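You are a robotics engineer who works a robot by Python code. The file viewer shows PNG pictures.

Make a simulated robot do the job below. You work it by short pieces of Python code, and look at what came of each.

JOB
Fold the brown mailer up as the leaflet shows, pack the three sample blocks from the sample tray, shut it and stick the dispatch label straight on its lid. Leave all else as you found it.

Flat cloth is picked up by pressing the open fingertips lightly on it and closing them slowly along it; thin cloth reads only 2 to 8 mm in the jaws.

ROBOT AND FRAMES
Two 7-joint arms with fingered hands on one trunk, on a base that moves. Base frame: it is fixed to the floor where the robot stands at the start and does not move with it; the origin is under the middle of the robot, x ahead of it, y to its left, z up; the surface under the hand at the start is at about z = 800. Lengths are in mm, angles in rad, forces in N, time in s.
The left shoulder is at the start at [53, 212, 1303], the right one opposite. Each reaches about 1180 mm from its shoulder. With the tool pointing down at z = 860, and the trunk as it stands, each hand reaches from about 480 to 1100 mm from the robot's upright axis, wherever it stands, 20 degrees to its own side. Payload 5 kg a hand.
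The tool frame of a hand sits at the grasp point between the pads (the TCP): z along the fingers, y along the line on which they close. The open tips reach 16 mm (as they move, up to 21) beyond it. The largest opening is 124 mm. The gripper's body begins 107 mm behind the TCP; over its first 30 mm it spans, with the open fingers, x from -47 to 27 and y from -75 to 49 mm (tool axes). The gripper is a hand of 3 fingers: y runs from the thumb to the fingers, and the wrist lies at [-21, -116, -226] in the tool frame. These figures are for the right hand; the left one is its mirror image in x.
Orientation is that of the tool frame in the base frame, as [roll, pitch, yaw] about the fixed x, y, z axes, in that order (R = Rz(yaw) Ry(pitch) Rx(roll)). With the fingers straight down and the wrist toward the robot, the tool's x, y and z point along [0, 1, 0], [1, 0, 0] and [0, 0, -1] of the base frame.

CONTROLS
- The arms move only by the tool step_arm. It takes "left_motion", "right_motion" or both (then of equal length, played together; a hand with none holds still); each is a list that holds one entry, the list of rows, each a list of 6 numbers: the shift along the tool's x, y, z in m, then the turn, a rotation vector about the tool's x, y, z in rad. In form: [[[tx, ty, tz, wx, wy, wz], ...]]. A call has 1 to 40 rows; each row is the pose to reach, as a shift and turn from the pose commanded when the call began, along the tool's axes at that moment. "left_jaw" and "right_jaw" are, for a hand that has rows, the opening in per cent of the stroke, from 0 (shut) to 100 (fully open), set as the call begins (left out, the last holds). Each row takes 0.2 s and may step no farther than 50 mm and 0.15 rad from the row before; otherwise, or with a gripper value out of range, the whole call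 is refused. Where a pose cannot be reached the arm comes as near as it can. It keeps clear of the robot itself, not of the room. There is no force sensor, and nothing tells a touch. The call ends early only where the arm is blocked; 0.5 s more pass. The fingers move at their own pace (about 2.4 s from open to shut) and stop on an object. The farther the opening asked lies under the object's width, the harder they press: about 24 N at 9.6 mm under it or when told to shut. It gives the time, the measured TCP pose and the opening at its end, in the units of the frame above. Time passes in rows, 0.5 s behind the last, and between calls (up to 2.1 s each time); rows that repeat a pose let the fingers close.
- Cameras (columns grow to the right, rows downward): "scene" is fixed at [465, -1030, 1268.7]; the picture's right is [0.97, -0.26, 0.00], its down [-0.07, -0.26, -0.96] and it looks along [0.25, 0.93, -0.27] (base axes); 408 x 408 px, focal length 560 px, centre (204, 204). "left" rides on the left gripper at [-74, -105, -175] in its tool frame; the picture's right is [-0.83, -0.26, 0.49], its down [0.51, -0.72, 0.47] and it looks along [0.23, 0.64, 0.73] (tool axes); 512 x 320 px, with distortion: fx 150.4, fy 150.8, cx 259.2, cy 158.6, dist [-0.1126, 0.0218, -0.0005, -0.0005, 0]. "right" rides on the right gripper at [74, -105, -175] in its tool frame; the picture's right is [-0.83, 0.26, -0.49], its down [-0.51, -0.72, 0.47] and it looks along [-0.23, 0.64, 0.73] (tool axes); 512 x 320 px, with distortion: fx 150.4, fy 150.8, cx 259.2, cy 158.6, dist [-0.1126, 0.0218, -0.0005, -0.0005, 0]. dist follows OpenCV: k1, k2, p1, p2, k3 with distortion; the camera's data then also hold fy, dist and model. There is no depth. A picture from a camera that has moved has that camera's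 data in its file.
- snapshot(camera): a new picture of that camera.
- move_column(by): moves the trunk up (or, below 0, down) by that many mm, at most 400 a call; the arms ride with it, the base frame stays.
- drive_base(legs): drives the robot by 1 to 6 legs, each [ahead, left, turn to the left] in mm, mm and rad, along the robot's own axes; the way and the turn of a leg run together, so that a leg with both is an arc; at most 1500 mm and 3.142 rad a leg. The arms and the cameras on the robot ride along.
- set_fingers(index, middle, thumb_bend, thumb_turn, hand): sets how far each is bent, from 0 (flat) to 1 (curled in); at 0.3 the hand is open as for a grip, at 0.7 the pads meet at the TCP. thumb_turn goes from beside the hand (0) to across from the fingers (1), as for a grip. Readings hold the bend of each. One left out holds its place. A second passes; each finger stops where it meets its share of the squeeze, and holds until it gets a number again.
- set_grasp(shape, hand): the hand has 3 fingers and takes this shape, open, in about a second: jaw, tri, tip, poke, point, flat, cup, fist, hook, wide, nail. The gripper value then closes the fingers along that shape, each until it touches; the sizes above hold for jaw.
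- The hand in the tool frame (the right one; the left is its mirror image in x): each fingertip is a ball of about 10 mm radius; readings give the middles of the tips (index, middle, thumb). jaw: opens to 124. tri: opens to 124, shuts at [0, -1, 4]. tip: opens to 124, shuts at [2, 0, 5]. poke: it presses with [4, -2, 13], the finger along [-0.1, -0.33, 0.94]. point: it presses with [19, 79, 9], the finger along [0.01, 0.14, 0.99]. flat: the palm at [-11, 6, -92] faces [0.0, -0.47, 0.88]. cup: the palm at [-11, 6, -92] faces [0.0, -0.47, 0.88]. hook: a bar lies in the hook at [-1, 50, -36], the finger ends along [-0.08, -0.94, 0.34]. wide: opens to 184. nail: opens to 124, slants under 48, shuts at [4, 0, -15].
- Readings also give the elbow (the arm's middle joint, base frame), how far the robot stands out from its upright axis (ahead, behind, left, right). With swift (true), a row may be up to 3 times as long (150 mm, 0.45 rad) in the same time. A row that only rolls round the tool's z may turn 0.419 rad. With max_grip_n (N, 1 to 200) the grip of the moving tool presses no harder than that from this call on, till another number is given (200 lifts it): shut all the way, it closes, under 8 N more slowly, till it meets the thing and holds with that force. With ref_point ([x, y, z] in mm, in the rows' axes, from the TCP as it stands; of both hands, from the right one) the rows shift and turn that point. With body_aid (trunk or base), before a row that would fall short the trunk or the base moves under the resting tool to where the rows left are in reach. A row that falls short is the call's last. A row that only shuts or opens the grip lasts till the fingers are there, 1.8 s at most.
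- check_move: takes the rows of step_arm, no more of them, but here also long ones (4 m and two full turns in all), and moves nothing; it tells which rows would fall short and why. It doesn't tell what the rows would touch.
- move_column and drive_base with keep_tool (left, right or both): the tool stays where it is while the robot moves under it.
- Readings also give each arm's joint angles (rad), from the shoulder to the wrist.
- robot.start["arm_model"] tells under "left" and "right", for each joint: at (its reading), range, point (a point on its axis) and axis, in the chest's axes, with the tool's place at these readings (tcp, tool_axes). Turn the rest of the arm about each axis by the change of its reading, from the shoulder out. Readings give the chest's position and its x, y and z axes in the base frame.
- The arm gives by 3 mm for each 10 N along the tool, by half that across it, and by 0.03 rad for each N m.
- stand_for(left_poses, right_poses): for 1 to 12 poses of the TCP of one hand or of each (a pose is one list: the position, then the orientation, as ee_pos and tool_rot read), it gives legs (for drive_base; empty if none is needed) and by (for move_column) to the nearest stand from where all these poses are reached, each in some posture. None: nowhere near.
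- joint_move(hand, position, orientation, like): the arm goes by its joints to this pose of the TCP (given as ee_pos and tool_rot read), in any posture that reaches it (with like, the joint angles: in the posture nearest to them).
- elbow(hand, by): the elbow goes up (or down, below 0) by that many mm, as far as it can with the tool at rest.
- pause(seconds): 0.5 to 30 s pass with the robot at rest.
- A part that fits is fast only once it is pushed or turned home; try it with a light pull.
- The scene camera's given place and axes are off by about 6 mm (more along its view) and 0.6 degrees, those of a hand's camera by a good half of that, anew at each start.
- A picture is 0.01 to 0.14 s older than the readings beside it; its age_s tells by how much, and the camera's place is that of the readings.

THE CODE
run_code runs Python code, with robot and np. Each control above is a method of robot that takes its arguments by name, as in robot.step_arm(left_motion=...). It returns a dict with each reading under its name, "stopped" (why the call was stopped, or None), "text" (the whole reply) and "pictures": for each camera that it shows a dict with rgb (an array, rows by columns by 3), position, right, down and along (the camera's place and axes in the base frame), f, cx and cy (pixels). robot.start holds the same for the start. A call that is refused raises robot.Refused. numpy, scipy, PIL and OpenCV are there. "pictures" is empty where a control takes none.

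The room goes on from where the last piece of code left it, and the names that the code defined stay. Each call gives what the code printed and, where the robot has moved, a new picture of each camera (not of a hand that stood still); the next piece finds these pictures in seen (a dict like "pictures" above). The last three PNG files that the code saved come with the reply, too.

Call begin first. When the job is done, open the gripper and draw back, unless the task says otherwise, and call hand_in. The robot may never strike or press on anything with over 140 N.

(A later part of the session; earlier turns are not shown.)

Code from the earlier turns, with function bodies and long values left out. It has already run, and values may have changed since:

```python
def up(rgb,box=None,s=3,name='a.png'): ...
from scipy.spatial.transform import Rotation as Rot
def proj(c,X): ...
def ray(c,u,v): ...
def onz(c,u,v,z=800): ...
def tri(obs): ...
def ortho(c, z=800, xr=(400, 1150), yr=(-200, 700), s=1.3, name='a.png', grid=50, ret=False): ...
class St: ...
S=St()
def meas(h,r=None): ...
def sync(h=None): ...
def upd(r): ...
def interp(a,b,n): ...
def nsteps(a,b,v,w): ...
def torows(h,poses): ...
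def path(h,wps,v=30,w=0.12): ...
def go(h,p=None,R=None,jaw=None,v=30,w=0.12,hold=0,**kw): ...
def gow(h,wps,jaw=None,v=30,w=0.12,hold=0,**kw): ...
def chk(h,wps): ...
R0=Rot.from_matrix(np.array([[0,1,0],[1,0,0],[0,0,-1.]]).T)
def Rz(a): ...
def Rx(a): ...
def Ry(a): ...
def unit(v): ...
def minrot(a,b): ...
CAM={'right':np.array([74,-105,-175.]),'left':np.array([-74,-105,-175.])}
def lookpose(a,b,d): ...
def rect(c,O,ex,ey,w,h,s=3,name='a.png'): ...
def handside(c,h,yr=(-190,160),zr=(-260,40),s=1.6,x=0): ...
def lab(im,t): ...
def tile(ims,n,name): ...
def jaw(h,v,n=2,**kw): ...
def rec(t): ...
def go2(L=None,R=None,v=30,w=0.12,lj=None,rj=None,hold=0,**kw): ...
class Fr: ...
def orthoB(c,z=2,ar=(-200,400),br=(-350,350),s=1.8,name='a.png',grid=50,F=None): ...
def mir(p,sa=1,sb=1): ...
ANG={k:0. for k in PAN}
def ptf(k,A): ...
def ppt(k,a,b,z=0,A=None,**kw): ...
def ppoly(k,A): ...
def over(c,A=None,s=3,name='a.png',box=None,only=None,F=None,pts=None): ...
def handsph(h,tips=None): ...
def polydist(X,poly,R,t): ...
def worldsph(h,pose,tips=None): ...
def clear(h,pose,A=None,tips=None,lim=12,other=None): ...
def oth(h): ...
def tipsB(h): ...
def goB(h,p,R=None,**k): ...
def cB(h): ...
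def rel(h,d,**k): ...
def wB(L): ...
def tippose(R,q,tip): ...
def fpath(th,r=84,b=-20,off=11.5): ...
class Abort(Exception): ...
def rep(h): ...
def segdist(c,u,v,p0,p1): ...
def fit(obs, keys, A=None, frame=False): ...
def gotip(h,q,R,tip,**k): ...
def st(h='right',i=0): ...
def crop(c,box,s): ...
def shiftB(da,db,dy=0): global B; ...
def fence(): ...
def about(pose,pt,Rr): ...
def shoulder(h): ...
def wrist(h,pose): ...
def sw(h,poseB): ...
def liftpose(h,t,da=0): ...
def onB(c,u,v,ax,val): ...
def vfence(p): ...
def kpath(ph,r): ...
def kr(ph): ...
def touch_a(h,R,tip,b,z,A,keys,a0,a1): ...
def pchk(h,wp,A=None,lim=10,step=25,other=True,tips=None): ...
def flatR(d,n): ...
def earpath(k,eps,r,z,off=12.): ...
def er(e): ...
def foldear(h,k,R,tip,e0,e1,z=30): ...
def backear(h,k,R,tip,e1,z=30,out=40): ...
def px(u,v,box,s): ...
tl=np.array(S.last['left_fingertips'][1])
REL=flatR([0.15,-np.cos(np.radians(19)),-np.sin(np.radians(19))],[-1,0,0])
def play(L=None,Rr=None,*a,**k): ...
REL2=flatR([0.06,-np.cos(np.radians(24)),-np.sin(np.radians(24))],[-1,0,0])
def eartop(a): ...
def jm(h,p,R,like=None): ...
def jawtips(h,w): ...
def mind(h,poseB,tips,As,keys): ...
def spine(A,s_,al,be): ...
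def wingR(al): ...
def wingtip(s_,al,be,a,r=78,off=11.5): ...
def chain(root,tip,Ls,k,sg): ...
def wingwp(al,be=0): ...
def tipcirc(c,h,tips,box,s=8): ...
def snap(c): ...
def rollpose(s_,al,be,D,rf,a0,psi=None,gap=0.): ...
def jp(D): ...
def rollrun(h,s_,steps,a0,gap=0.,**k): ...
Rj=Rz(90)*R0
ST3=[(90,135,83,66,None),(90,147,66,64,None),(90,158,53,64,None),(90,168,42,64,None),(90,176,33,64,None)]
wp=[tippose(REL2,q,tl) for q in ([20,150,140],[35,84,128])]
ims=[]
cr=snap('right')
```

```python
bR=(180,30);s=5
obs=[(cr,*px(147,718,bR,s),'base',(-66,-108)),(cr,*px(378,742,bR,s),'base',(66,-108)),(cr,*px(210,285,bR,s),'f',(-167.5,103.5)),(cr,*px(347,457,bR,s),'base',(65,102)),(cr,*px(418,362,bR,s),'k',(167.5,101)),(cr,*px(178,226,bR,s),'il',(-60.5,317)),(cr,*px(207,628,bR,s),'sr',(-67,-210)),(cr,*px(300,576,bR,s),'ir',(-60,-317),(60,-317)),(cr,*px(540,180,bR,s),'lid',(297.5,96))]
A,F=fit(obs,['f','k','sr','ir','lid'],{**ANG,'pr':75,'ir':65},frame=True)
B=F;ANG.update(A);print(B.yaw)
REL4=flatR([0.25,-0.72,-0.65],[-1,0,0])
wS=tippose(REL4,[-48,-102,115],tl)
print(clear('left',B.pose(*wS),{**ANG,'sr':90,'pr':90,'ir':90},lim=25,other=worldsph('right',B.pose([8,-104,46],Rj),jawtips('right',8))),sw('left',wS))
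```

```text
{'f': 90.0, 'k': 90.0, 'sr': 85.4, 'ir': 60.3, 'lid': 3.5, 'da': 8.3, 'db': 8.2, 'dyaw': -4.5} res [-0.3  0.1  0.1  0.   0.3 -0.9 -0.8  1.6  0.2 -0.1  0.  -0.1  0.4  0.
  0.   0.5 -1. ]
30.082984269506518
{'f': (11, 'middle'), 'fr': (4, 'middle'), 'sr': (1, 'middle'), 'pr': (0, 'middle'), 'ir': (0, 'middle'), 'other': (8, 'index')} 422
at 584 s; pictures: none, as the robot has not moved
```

```python
gotip('left',[-30,120,190],REL2,tl,v=20,quiet=True)
jaw('right',jp(110),3)
wp=[([3,-120,170],Rj),([3,-88,140],Rj),([3,-88,85],Rj)]
pchk('right',wp,lim=5)
gow('right',wB(wp),v=20,quiet=True)
rollrun('right','r',ST3,3,gap=-1)
goB('right',[3,-104,46],Rj,v=2,quiet=True)
jaw('right',0,8);print(S.last['right_grip_width'],tipsB('right').round(1),rep('right'))
im1=crop(snap('right'),(180,80,330,230),4)
jaw('right',80,10)
im2=crop(snap('right'),(180,80,330,230),4)
tile([im1,im2],2,'a.png')
```

```text
r: B=[   3.6 -102.4   43.5] err=[ 0.6 -1.1 -0.6] rerr=0.008 w=14.0 elbB=[-265. -531.  414.] q=[1.96, 0.5, -1.89, 1.62, -1.0, 0.74, 2.08] [[  -4.  -90.   41.]
 [  20.  -89.   41.]
 [   3. -115.   41.]]
7.4 [[  -6.3  -93.6   39.9]
 [  18.5  -91.8   40.4]
 [   4.2 -117.    40.6]] r: B=[   4.  -104.7   44.3] err=[ 1.  -0.7 -1.7] rerr=0.009 w=7.4 elbB=[-258. -522.  432.] q=[2.0, 0.47, -1.93, 1.63, -1.04, 0.74, 2.14]
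at 604 s; pictures: scene, right, left, a.png
```

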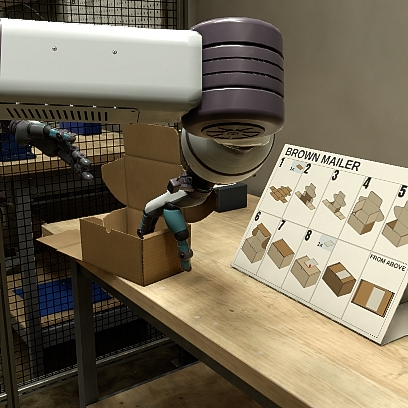

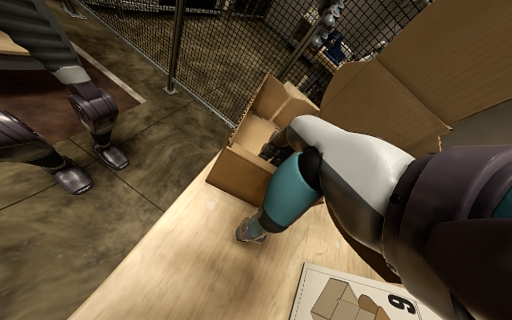

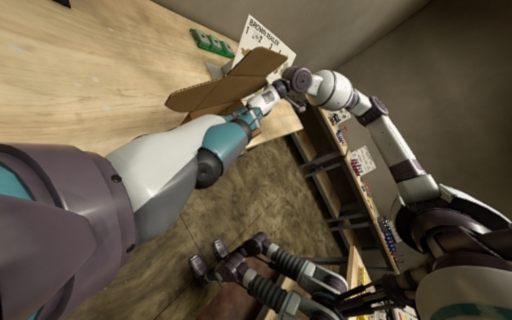

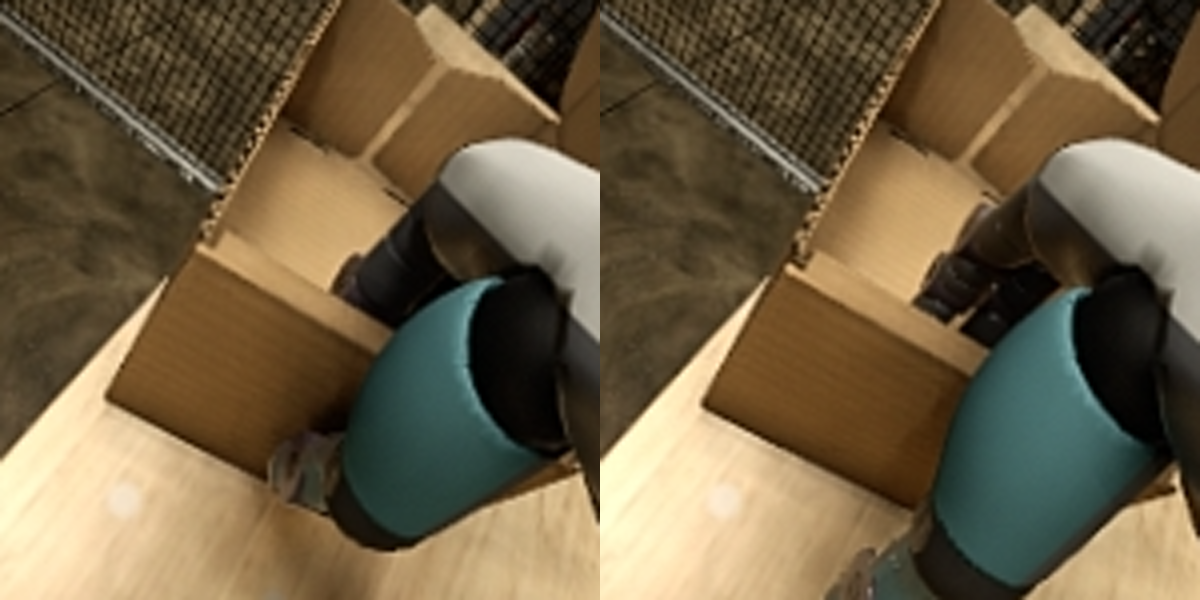

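```python
upd(robot.set_grasp(shape='point',hand='left'))
RV=Rz(-85)*Ry(-12)*R0
gow('left',wB([([-20,130,190],RV),([-15,90,135],RV)]),v=20);print(fence())
tpl=np.array(S.last['left_fingertips'][0])
cl=snap('left');up(cl['rgb'],(230,80,370,240),6,'a.png')
```

```text
l: B=[-16.2  89.3 136.4] err=[-1.2 -0.7  1.4] rerr=0.004 w=0.0 elbB=[-314.  559.  239.] q=[0.75, 1.07, -0.3, 2.07, 1.67, -1.13, -0.68]
223
at 608 s; pictures: scene, left, a.png
```

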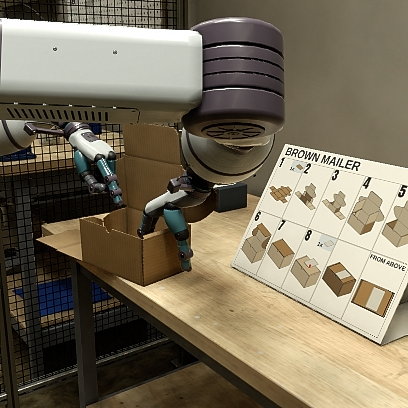

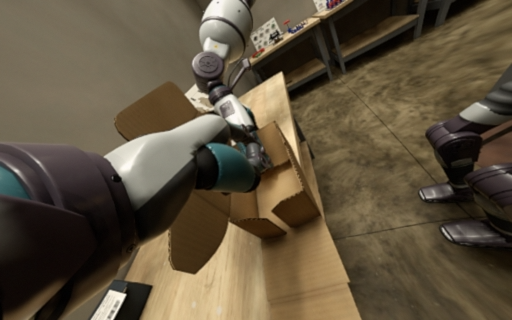

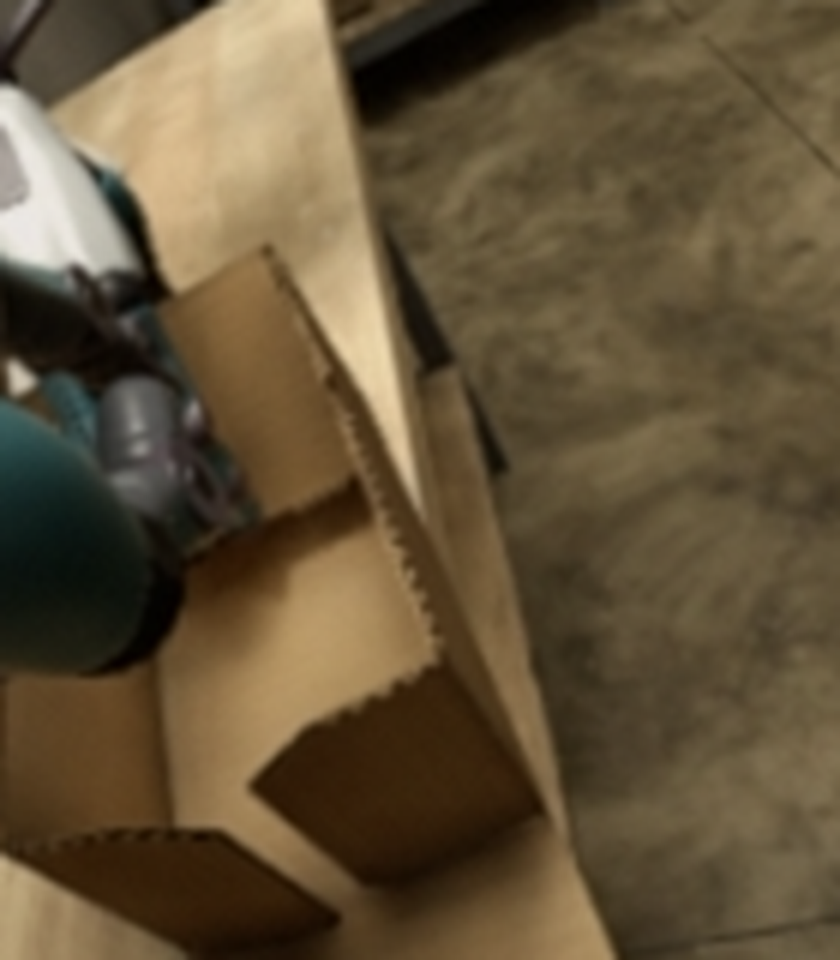

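```python
Ah={**ANG,'sr':90,'pr':90,'ir':90}
O=worldsph('right',B.pose([10,-104,46],Rj),jawtips('right',8));best=[]
for yaw in (-30,-50,-70,-90):
    for pit in (-15,-25,-35):
        for rol in (-20,0,20):
            R=Rz(yaw)*Ry(pit)*Rx(rol)*R0;w_=tippose(R,[-47,-101,114],tpl);c_=clear('left',B.pose(*w_),Ah,lim=100,other=O)
            best.append((min(c_['other'][0],c_['lid'][0],c_['f'][0]+8),sw('left',w_),yaw,pit,rol))
print(sorted([b for b in best if b[1]>400],reverse=True)[:6])
```

```text
Traceback (most recent call last):
  File "code93", line 8, in <module>
    best.append((min(c_['other'][0],c_['lid'][0],c_['f'][0]+8),sw('left',w_),yaw,pit,rol))
                                    ~~^^^^^^^
KeyError: 'lid'
at 608 s; pictures: none, as the robot has not moved
```

```python
best=[]
for yaw in (-30,-50,-70,-90):
    for pit in (-15,-25,-35):
        for rol in (-20,0,20):
            R=Rz(yaw)*Ry(pit)*Rx(rol)*R0;w_=tippose(R,[-47,-101,114],tpl);c_=clear('left',B.pose(*w_),Ah,lim=999,other=O)
            best.append((min(c_['other'][0],c_['lid'][0],c_['f'][0]+8),sw('left',w_),yaw,pit,rol))
print(sorted([b for b in best if b[1]>400],reverse=True)[:6])
```

```text
[(18, 410, -70, -25, 20), (14, 464, -70, -15, 0), (13, 473, -70, -25, 0), (10, 487, -90, -25, 20), (9, 470, -90, -15, 20), (8, 418, -50, -35, 0)]
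at 608 s; pictures: none, as the robot has not moved
```

```python
RS=Rz(-70)*Ry(-22)*Rx(8)*R0
goB('right',[10,-104,62],Rj,v=8,quiet=True)
rollrun('right','r',ST3,10,gap=-1)
goB('right',[10,-104,46],Rj,v=2,quiet=True)
jaw('right',0,10,max_grip_n=6);print(S.last['right_grip_width'],tipsB('right').round(1).tolist())
wp=[tippose(RS,q,tpl) for q in ([-60,-20,160],[-50,-90,140],[-47,-101,124])]
pchk('left',wp,Ah,lim=6);gow('left',wB(wp),v=15)
for z in (118,115,112,109):
    gotip('left',[-47,-101,z],RS,tpl,v=2,quiet=True);print(z,tipsB('left')[0].round(1),S.last['left_fingertips'][0],(B.i(meas('left')[0])-cB('left')[0]).round(1),tipsB('right')[:,2].round(1))
up(snap('right')['rgb'],(190,100,310,220),7,'a.png')
```

```text
r: B=[  10.5 -101.7   42.7] err=[ 0.5 -0.4 -1.4] rerr=0.008 w=15.1 elbB=[-266. -526.  410.] q=[1.95, 0.49, -1.88, 1.6, -1.0, 0.76, 2.08] [[   2.  -89.   41.]
 [  26.  -88.   41.]
 [  10. -114.   41.]]
10.8 [[1.9, -92.2, 41.0], [25.3, -90.0, 41.0], [10.7, -119.3, 41.6]]
l: B=[-55.  -27.8  97.4] err=[-0.9 -1.  -0.3] rerr=0.008 w=0.0 elbB=[-358.  510.  144.] q=[0.57, 0.87, -0.36, 2.31, 0.95, -0.86, -0.18]
118 [ -47.3 -102.4  117.2] [-18.8, 76.7, 0.0] [ 0.1 -1.3 -0.5] [41.1 40.9 41.5]
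115 [ -48.1 -101.8  115.5] [-19.0, 78.2, 0.3] [-0.8  0.6  0.1] [40.8 40.6 41.2]
112 [ -47.5 -102.   116.1] [-17.9, 78.8, -0.3] [-1.3  0.3  2.5] [40.7 40.2 41. ]
109 [ -48.7 -103.3  114.6] [-19.6, 78.9, -1.2] [-0.5 -0.8  2.6] [40.9 40.3 41.2]
at 625 s; pictures: scene, right, left, a.png
```

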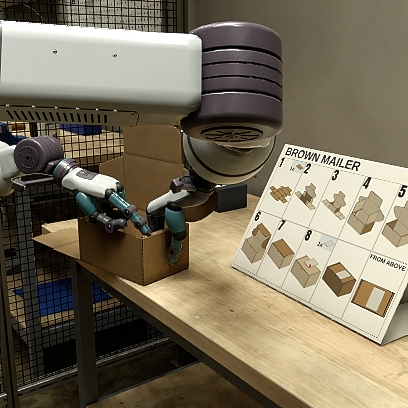

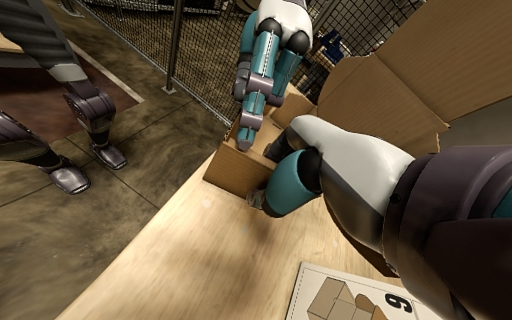

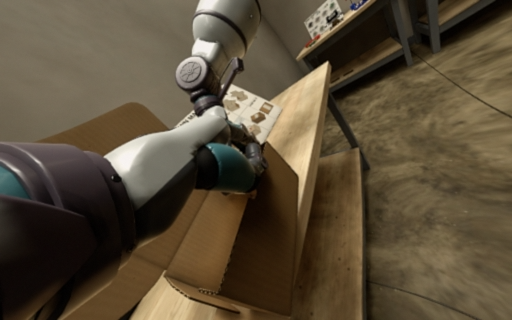

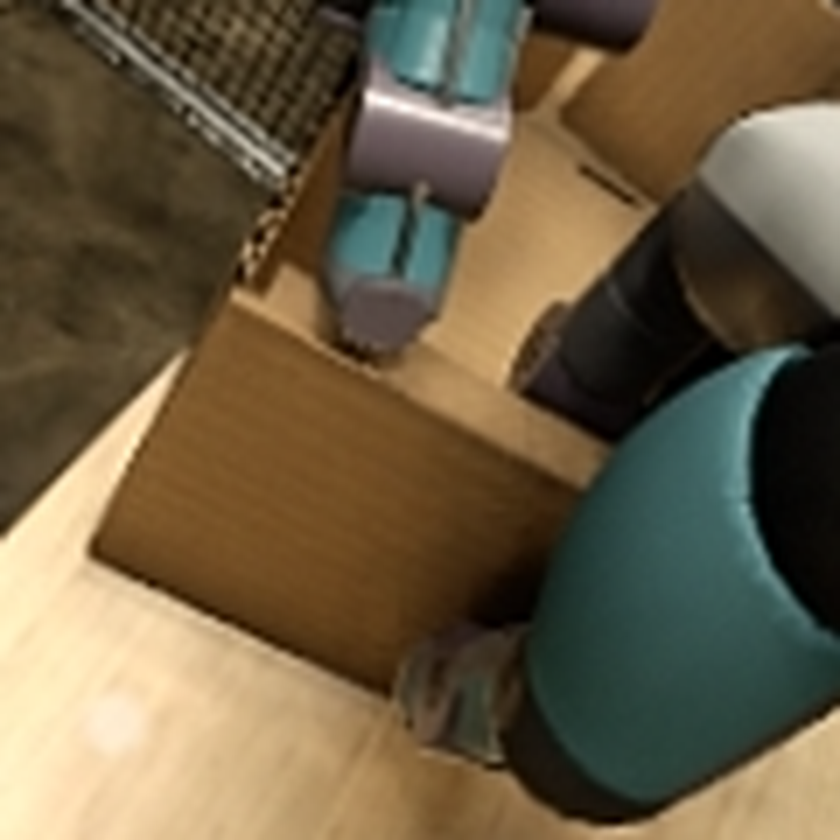

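```python
jaw('right',0,6,max_grip_n=200);print(S.last['right_grip_width'],tipsB('right').round(1).tolist(),tipsB('left')[0].round(1))
gotip('left',[-47,-100,106],RS,tpl,v=2,quiet=True);print(tipsB('left')[0].round(1),tipsB('right').round(1).tolist())
jaw('right',80,10);print(tipsB('left')[0].round(1))
im1=crop(snap('right'),(190,100,310,220),5)
gow('left',wB([tippose(RS,[-47,-100,135],tpl),tippose(RS,[-50,-20,165],tpl),([-15,90,135],RV)]),v=15)
im2=crop(snap('left'),(230,100,350,220),5)
tile([im1,im2],2,'a.png')
```

```text
6.7 [[1.6, -94.0, 40.3], [25.9, -91.6, 41.2], [10.3, -116.8, 41.6]] [ -47.5 -103.   115. ]
[ -48.3 -100.8  112.4] [[1.2, -93.6, 41.0], [25.8, -91.9, 41.3], [10.2, -117.1, 41.5]]
[ -48.4 -100.8  112.6]
l: B=[-16.8  88.7 134.3] err=[-1.8 -1.3 -0.7] rerr=0.008 w=0.1 elbB=[-312.  560.  247.] q=[0.76, 1.1, -0.33, 2.07, 1.69, -1.1, -0.69]
at 635 s; pictures: scene, right, left, a.png
```

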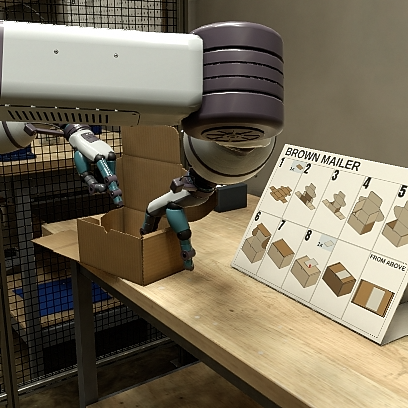

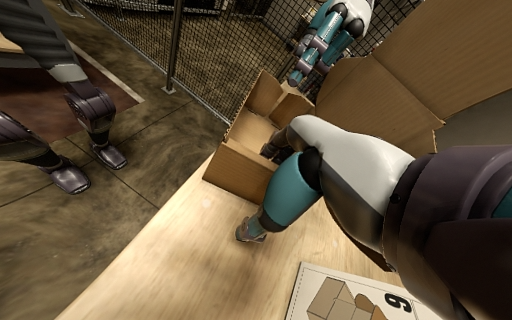

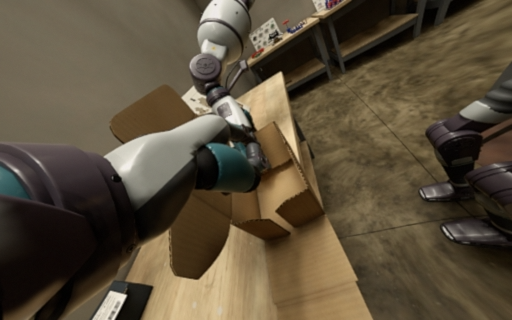

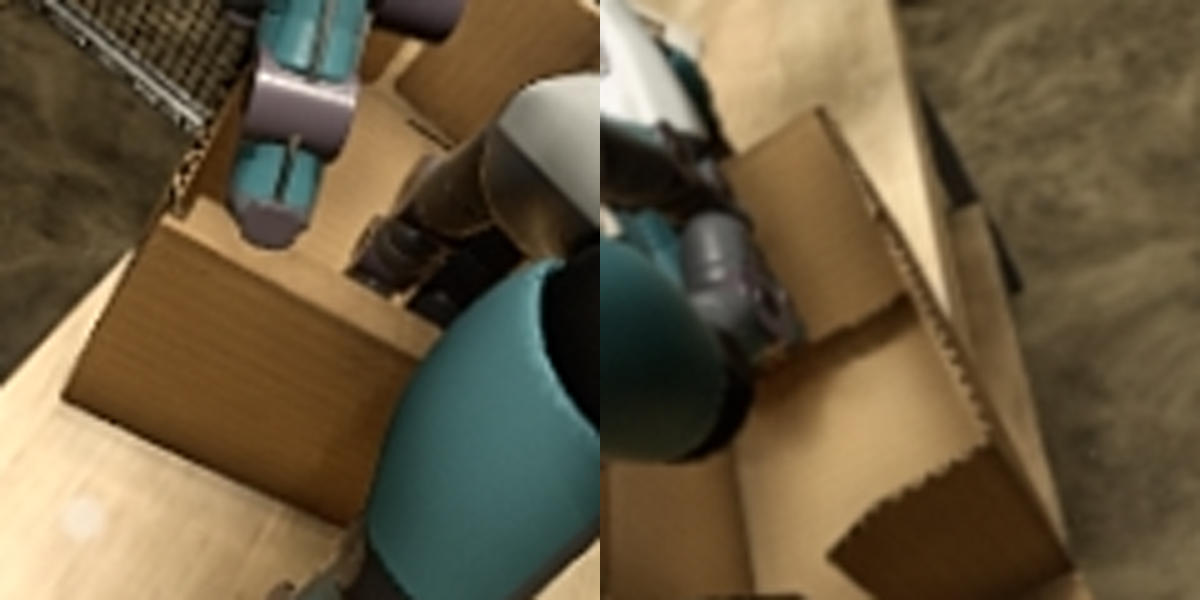

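```python
gow('left',wB([([-40,220,200],RV),([-120,330,200],Rz(-50)*R0)]),v=25)
goB('right',[10,-104,160],Rj,v=15,quiet=True)
jaw('right',0,10)
def camlook(h,target,dist,vw,vt,R_):
    R=minrot(R_.apply(vt),vw)*R_;return np.array(target,float)-unit(vw)*dist-R.apply(CAM[h]),R
best=[]
for yaw in (0,20,40,60):
  for vw in ([0,0.5,-0.85],[0.2,0.5,-0.85],[0.3,0.3,-0.9],[0,0.7,-0.7]):
    for d in (150,175,200,230):
        w_=camlook('right',[-20,100,3],d,vw,[0.7,0.2,0.68],Rz(yaw)*R0);c_=clear('right',B.pose(*w_),lim=999)
        best.append((min(v[0] for v in c_.values()),d,yaw,vw,sw('right',w_)))
print([b for b in sorted(best,key=lambda b:b[1]) if b[0]>8][:6])
```

```text
l: B=[-119.9  329.8  200.7] err=[ 0.1 -0.2  0.7] rerr=0.006 w=0.1 elbB=[-539.  615.  243.] q=[-0.19, 0.96, 0.91, 2.34, 1.52, -1.4, -0.3]
[]
at 646 s; pictures: scene, right, left
```

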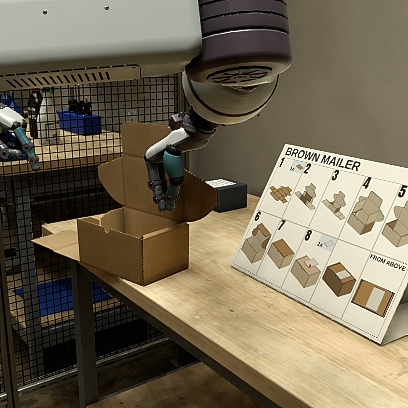

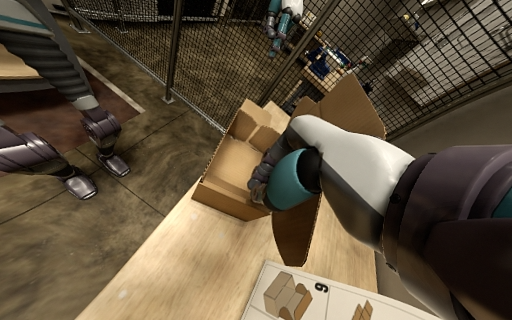

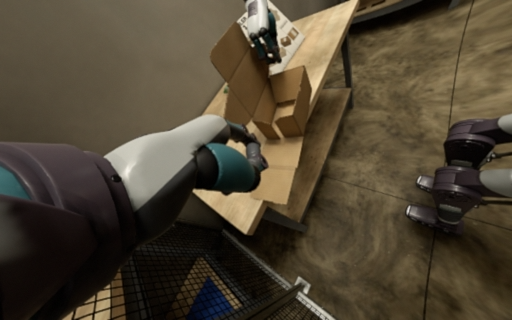

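```python
cr=snap('right');up(cr['rgb'],(180,60,340,240),5,'a.png')
over(cr,s=5,box=(180,60,340,240),name='b.png',only=['base','f','sr','k','il'])
```

```text
at 646 s; pictures: a.png, b.png
```

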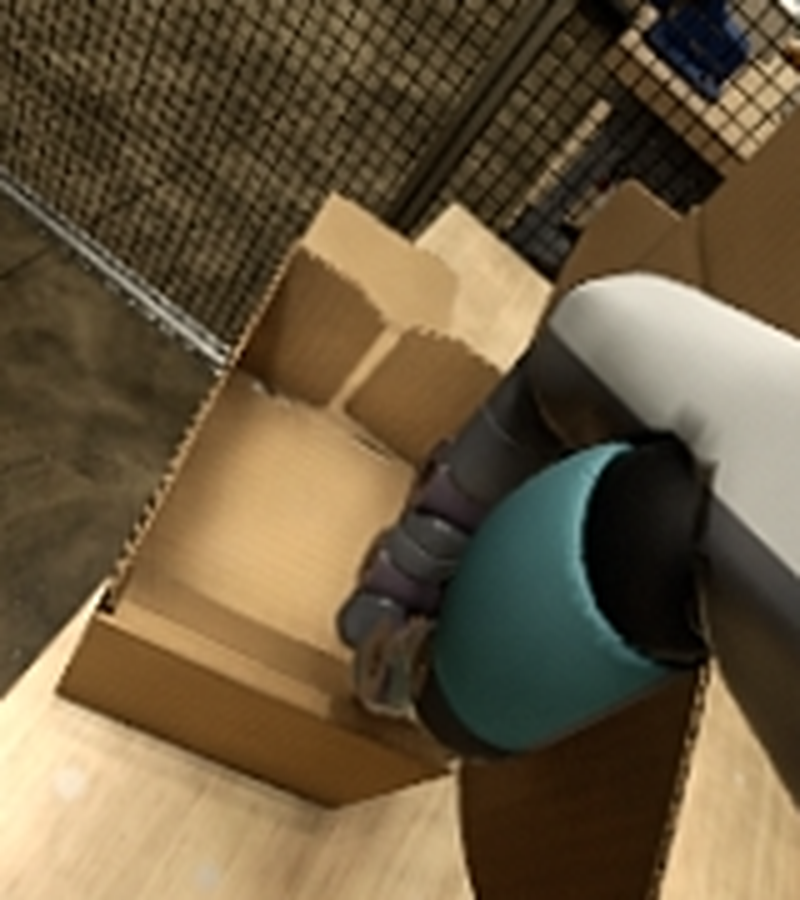

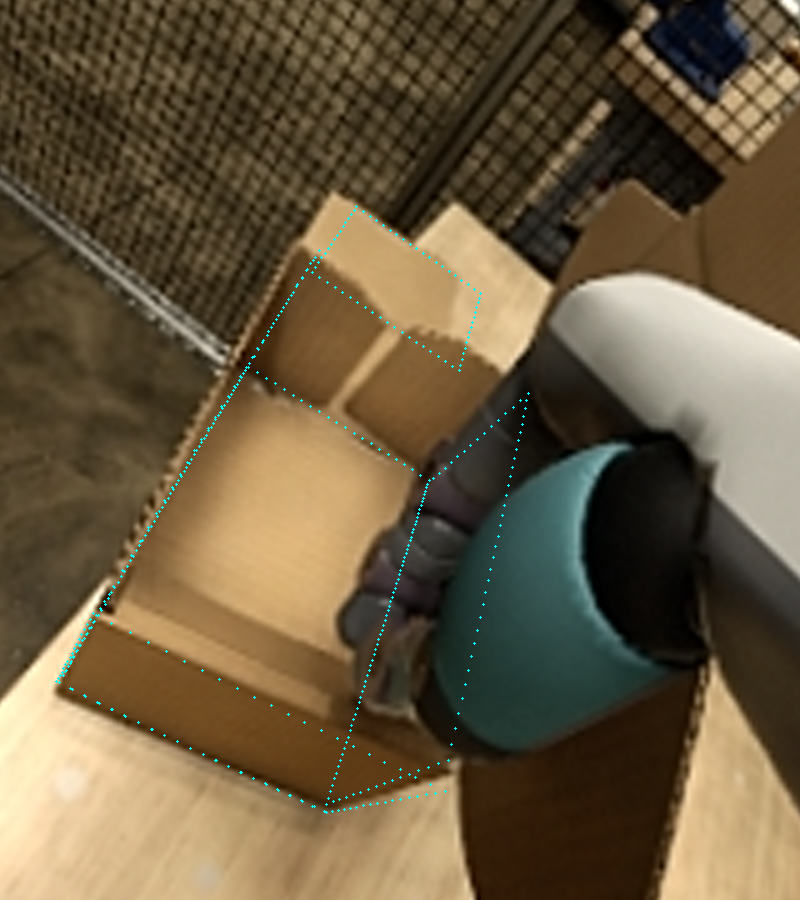

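```python
shiftB(-6,0,3.2)
def edge_a(b,F=None):
    F=F or B;p=F.i([588*.9397,588*.342,800]);d=F.R.inv().apply([-.342,.9397,0]);return round(p[0]+d[0]*(b-p[1])/d[1])
print(B.yaw,[edge_a(b) for b in (-107,0,107,290)])
Rj=Rz(87)*R0
def pinchR(a0=0,z=46):
    jaw('right',jp(110),8)
    gow('right',wB([([a0,-100,160],Rj),([a0,-88,140],Rj),([a0,-88,85],Rj)]),v=20,quiet=True)
    rollrun('right','r',ST3,a0,gap=-1)
    goB('right',[a0,-104,z],Rj,v=2,quiet=True)
    jaw('right',0,6,max_grip_n=200);print(S.last['right_grip_width'],tipsB('right').round(1).tolist())
pinchR()
p,R=cB('right');gow('right',wB([about((p+[0,0,0.5],R),[0,-104,0],Rz(-t)) for t in (2,4,6)]),w=0.02)
B=Fr(B.p(about((np.zeros(3),R),[0,-104,0],Rz(-6))[0]),B.yaw-6)
goB('right',[0,-104,40],Rj,v=2);print(B.yaw,[edge_a(b) for b in (-107,0,107,290)])
over(snap('right'),{**ANG,'sr':90},s=4,box=(180,50,380,240),name='a.png',only=['base','f','sr','k','il','lid'])
```

```text
33.28298426950652 [-80, -55, -30, 13]
r: B=[   1.5 -102.2   42.9] err=[ 1.5 -0.9 -1.2] rerr=0.008 w=18.4 elbB=[-288. -514.  413.] q=[1.95, 0.49, -1.88, 1.61, -0.98, 0.78, 2.02] [[  -6.  -88.   40.]
 [  16.  -85.   40.]
 [  -0. -114.   40.]]
8.4 [[-5.5, -92.7, 42.4], [17.5, -92.9, 43.2], [0.5, -117.0, 44.6]]
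r: B=[   1.6 -105.2   46.6] err=[ 1.6 -1.2  0.1] rerr=0.005 w=8.5 elbB=[-285. -511.  447.] q=[2.03, 0.48, -1.98, 1.68, -1.08, 0.66, 2.27]
r: B=[ 1.000e-01 -1.038e+02  4.310e+01] err=[0.1 0.2 3.1] rerr=0.007 w=8.6 elbB=[-240. -540.  445.] q=[2.03, 0.48, -1.98, 1.67, -1.08, 0.65, 2.27]
27.28298426950652 [-78, -65, -51, -28]
at 663 s; pictures: scene, right, a.png
```

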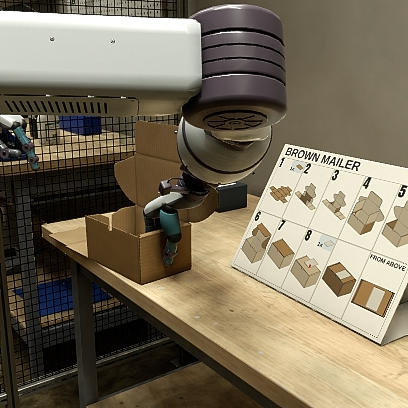

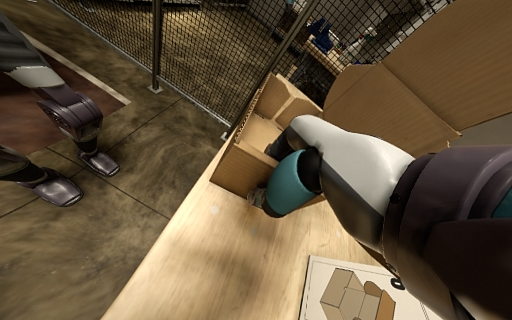

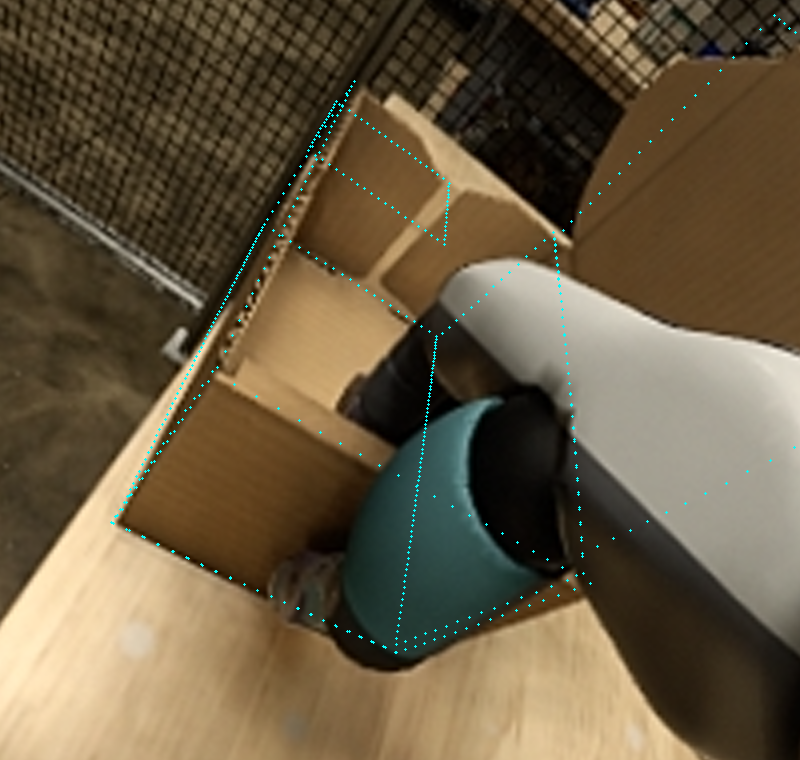

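```python
p,R=cB('right');goB('right',p+[0,0,4.5],R,v=3,quiet=True);p,R=cB('right')
gow('right',wB([about((p,R),[0,-104,0],Rz(t)) for t in (2,4)]),w=0.02,quiet=True)
B=Fr(B.p(about((np.array([1.5,0,0]),R),[0,-104,0],Rz(2))[0]),B.yaw+2)
p,R=cB('right');goB('right',p+[0,0,-6],R,v=2)
ANG.update(sr=90,pr=90,ir=90)
RLd=Rz(-25)*Ry(-55)*R0
def lidpt(l,b=35,r=118,off=10.5): return ppt('lid',167.5+r,b,off,lid=l)
wp=[tippose(RLd,q,tpl) for q in ([-10,60,240],lidpt(10))]
pchk('left',wp);print([sw('left',w_) for w_ in wp],clear('left',B.pose(*tippose(RLd,lidpt(-38),tpl)),{**ANG,'lid':-38},lim=30,other=oth('left')))
gow('left',wB(wp),v=25)
gow('left',wB([tippose(RLd,lidpt(l,r=118+0.15*l),tpl) for l in range(5,-39,-6)]),v=10,hold=2)
im1=over(snap('scene'),{**ANG,'lid':-37},s=3,box=(40,100,270,300),name=None,only=['k','lid','t','base','f'])
gow('left',wB([tippose(RLd,lidpt(l),tpl) for l in (-25,-10,10)]),v=10,hold=2)
im2=over(snap('scene'),{**ANG,'lid':-15},s=3,box=(40,100,270,300),name=None,only=['k','lid','t','base','f'])
tile([im1,im2],2,'a.png')
```

```text
r: B=[  -1.1 -103.9   43.1] err=[0.4 0.1 4.6] rerr=0.006 w=8.7 elbB=[-254. -528.  437.] q=[2.0, 0.48, -1.95, 1.65, -1.05, 0.71, 2.18]
[364, 411] {'lid': (1, 'index'), 'dl': (20, 'middle'), 't': (5, 'index')}
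Traceback (most recent call last):
  File "code100", line 11, in <module>
    gow('left',wB(wp),v=25)
    ~~~^^^^^^^^^^^^^^^^^^^^
  File "code4", line 68, in gow
    return play(L=Q,lj=jaw,**kw) if h=='left' else play(Rr=Q,rj=jaw,**kw)
           ~~~~^^^^^^^^^^^^^^^^^
  File "code61", line 7, in play
    r=_play(L,Rr,*a,**k)
  File "code17", line 19, in play
    if 'every row is in reach' not in t: raise Abort('CHECK: '+t)
                                         ^^^^^^^^^^^^^^^^^^^^^^^^
Abort: CHECK: left hand would fall short: row 6, 7, 8, 9, 10 (row 6: joint 4 at its end (1 is at the shoulder); short by 25.0 mm and 0.105 rad; another posture of the arm reaches the last pose; with body_aid the robot looks for a place from which the rows are in reach)
left fingertips at the last pose, as now bent (base frame): [[644.0, 214.0, 1017.0], [537.0, 238.0, 987.0], [595.0, 206.0, 1004.0]]
at 666 s; pictures: scene, right
```

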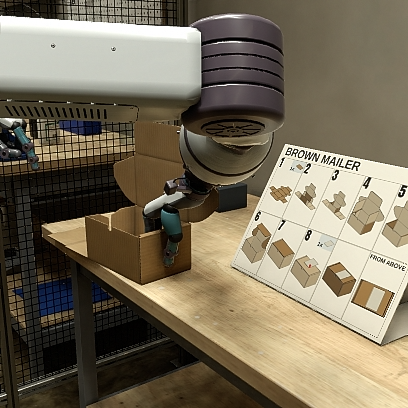

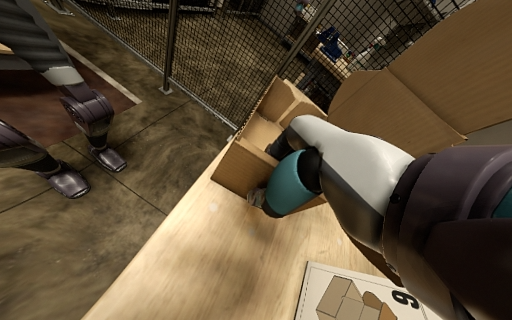

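```python
print(B.i(shoulder('left')).round(),B.i(shoulder('right')).round())
RLd=Rz(-45)*Ry(-55)*R0
wp=[tippose(RLd,q,tpl) for q in ([20,200,215],lidpt(14))]
pchk('left',wp);print([sw('left',w_) for w_ in wp],clear('left',B.pose(*tippose(RLd,lidpt(-38),tpl)),{**ANG,'lid':-38},lim=30,other=oth('left')))
gow('left',wB(wp),v=25)
gow('left',wB([tippose(RLd,lidpt(l,r=118+0.15*l),tpl) for l in range(5,-39,-6)]),v=10,hold=2)
im1=over(snap('scene'),{**ANG,'lid':-37},s=3,box=(40,100,270,300),name=None,only=['k','lid','t','base','f'])
gow('left',wB([tippose(RLd,lidpt(l),tpl) for l in (-25,-10,10)]),v=10,hold=2)
im2=over(snap('scene'),{**ANG,'lid':-15},s=3,box=(40,100,270,300),name=None,only=['k','lid','t','base','f'])
tile([im1,im2],2,'a.png')
```

```text
[-528.  176.  456.] [-634. -234.  456.]
[525, 471] {'lid': (0, 'index'), 'dl': (3, 'middle'), 't': (5, 'index')}
l: B=[  9.   78.6 152.3] err=[-0.5 -0.8  0.7] rerr=0.004 w=0.1 elbB=[-553.  352.   10.] q=[0.22, 0.33, 0.29, 2.23, 1.39, -0.69, -0.81]
l: B=[105.9  77.9 136.8] err=[-1.7 -1.5  1. ] rerr=0.007 w=119.1 elbB=[-462.  340.   11.] q=[0.42, 0.36, 0.22, 2.0, 1.44, -0.69, -0.89]
l: B=[ 15.6  78.7 154.2] err=[-1.8 -0.7  0.1] rerr=0.003 w=0.1 elbB=[-540.  354.    8.] q=[0.24, 0.34, 0.28, 2.22, 1.38, -0.69, -0.8]
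at 677 s; pictures: scene, left, a.png
```

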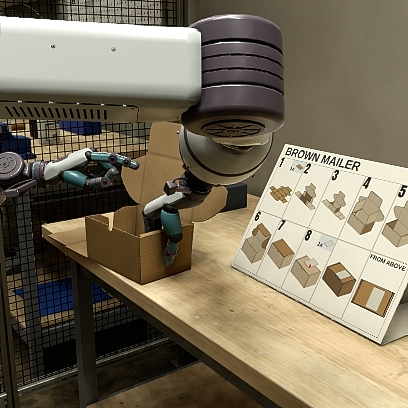

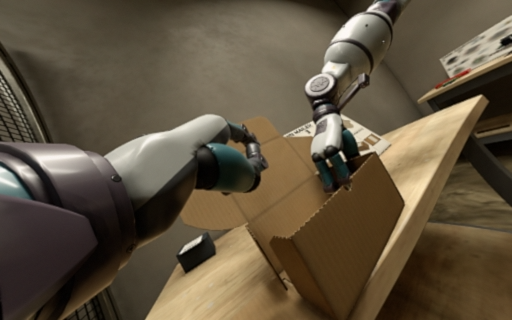

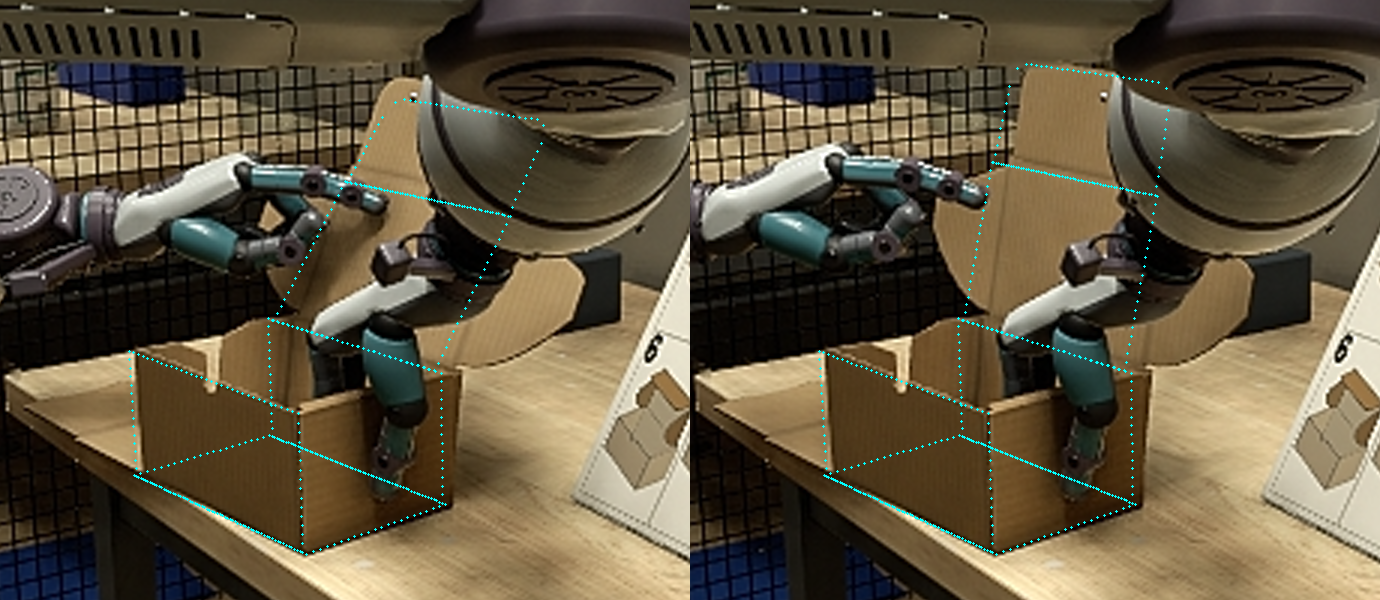

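```python
ANG.update(k=85,lid=-3)
RAL=flatR([np.cos(np.radians(35)),-np.sin(np.radians(35)),0.0],[0,0,-1])
gow('left',wB([tippose(RLd,[-10,250,200],tpl)]),v=25,quiet=True)
upd(robot.set_grasp(shape='flat',hand='left'));upd(robot.pause(seconds=1));tl=np.array(S.last['left_fingertips'][1])
over(snap('left'),s=2,box=(150,0,512,320),name='a.png',only=['base','f','sl','il','k'])
wp=[tippose(RAL,q,tl) for q in ([-60,300,110],[-105,325,40],[-105,325,-24],[-46,290,-24])]
pchk('left',wp,lim=8);print([(sw('left',w_),vfence(wrist('left',B.pose(*w_)))) for w_ in wp]);print(chk('left',wB(wp)))
```

```text
[(508, 288), (557, 271), (606, 271), (606, 296)]
every row is in reach
left fingertips at the last pose, as now bent (base frame): [[433.0, 368.0, 773.0], [450.0, 398.0, 777.0], [374.0, 338.0, 764.0]]
at 681 s; pictures: scene, left, a.png
```

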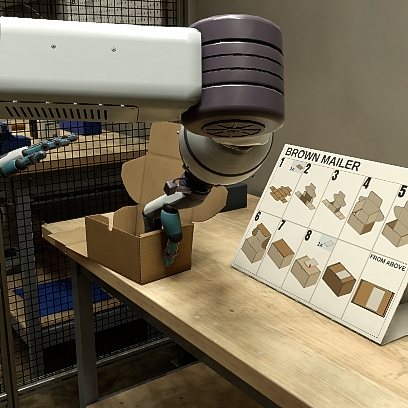

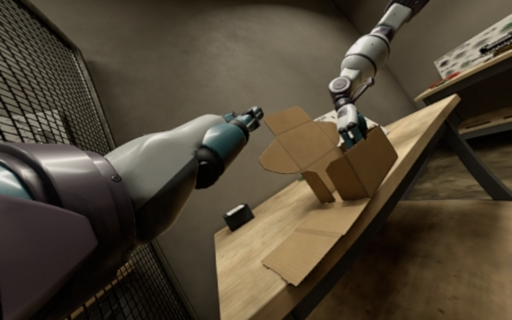

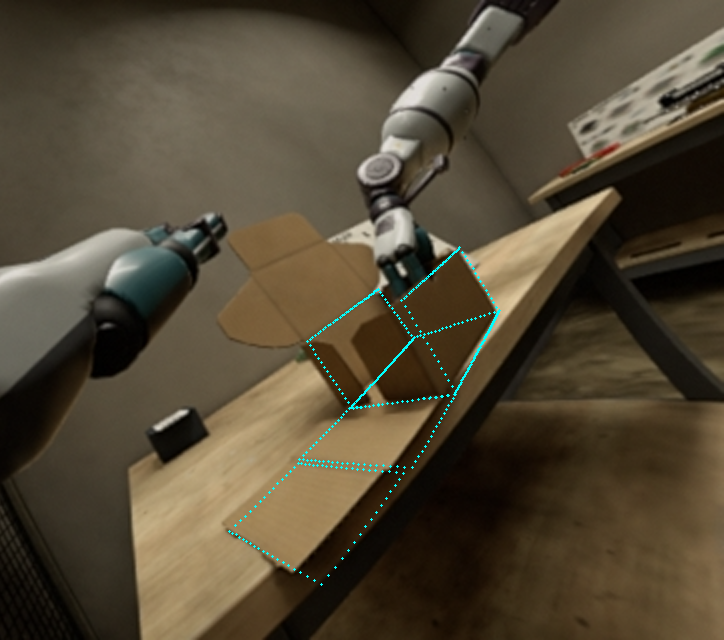

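```python
p,R=cB('right');goB('right',p+[0,0,5.5],R,v=3,quiet=True);p,R=cB('right')
gow('right',wB([about((p,R),[0,-104,0],Rz(t)) for t in (2,4,5.5)]),w=0.02,quiet=True)
p,R=cB('right');goB('right',p+[0,0,-6.5],R,v=2)
cl=snap('left');up(cl['rgb'],(240,110,420,310),5,'a.png')
```

```text
r: B=[  -1.1 -104.1   42.8] err=[0.4 0.  5.3] rerr=0.005 w=9.4 elbB=[-252. -523.  427.] q=[1.99, 0.46, -1.92, 1.61, -1.02, 0.79, 2.07]
at 685 s; pictures: scene, right, a.png
```

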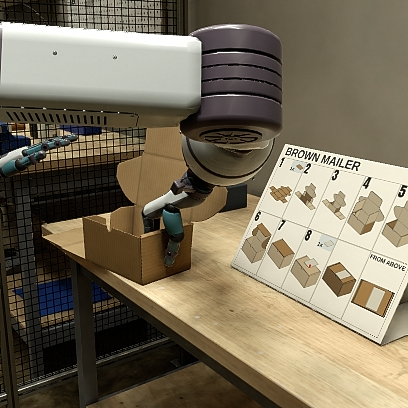

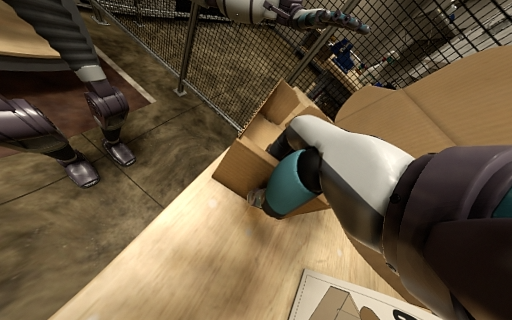

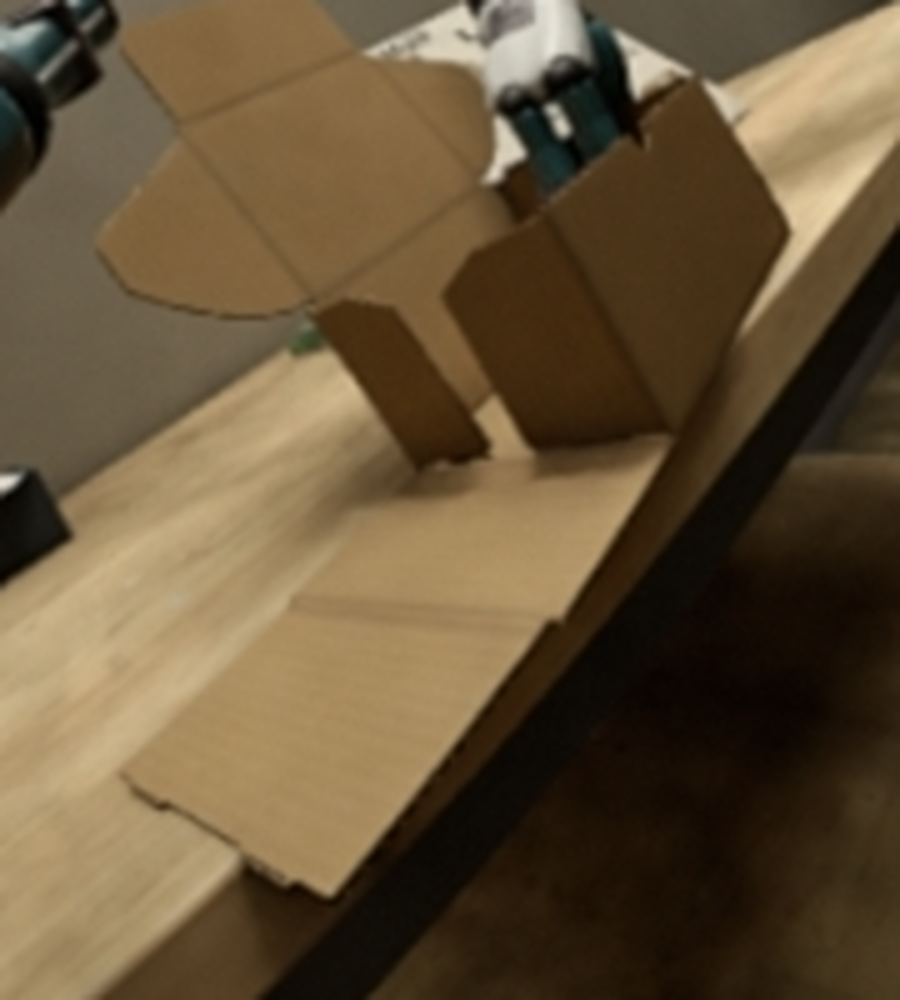

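```python
bx=(240,110);s=5
obs=[(cl,*px(790,230,bx,s),'base',(-67,-107)),(cl,*px(672,433,bx,s),'base',(-67,106)),(cl,*px(418,468,bx,s),'base',(67,106)),(cl,*px(332,897,bx,s),'il',(-60.5,317)),(cl,*px(122,775,bx,s),'il',(60.5,317)),(cl,*px(563,622,bx,s),'sl',(-67,210)),(cl,*px(548,210,bx,s),'f',(-167.5,103.5)),(cl,*px(312,303,bx,s),'k',(167.5,101)),(cl,*px(180,125,bx,s),'lid',(297.5,96))]
A,F=fit(obs,['f','k','lid'],frame=True);B=F;ANG.update(A);print(B.yaw,edge_a(290),tipsB('right').round())
wp=[tippose(RAL,q,tl) for q in ([-60,300,110],[-105,325,40],[-105,325,-24],[-45,292,-24])]
pchk('left',wp,lim=8)
gow('left',wB(wp[:3]),v=25);gow('left',wB(wp[3:]),v=12)
def wingRL(al):
    t=np.clip((al-20)/60,0,1);return RAL*Rot.from_rotvec((RAL.inv()*REL).as_rotvec()*t)
def wingwpL(al): return tippose(wingRL(al),wingtip('l',al,0,-43,r=np.interp(al,[0,90],[78,66])),tl)
gow('left',wB([wingwpL(al) for al in range(0,46,5)]),v=18)
over(snap('scene'),spine(ANG,'l',43,5),s=4,box=(10,130,220,300),name='a.png',only=['sl','il','base','f'])
```

```text
{'f': 88.9, 'k': 84.1, 'lid': -5.5, 'da': 5.3, 'db': -0.8, 'dyaw': -0.4} res [ 0.3 -0.4  0.4  0.7 -0.3  0.5  0.4  0.5 -0.8 -0.9 -0.4 -1.  -0.4 -1.
  0.2  0.2 -0.7 -0.4]
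28.926041994407452 -23 [[ -15.  -92.   39.]
 [   8.  -92.   42.]
 [  -6. -115.   40.]]
l: B=[-184.   362.9 -124.9] err=[0.8 0.6 0. ] rerr=0.004 w=119.1 elbB=[-766.  365.   78.] q=[-0.23, 0.22, 0.67, 1.85, 1.95, -0.91, -1.59]
l: B=[-122.9  329.8 -124.1] err=[1.9 0.5 0.8] rerr=0.004 w=119.1 elbB=[-722.  369.   58.] q=[-0.14, 0.26, 0.59, 1.85, 1.86, -0.83, -1.5]
l: B=[-162.2  278.4   71.5] err=[ 0.4 -0.5 -1. ] rerr=0.004 w=119.1 elbB=[-673.  557.  203.] q=[-0.37, 0.74, 0.68, 2.17, 1.84, -0.92, -0.43]
at 693 s; pictures: scene, left, a.png
```

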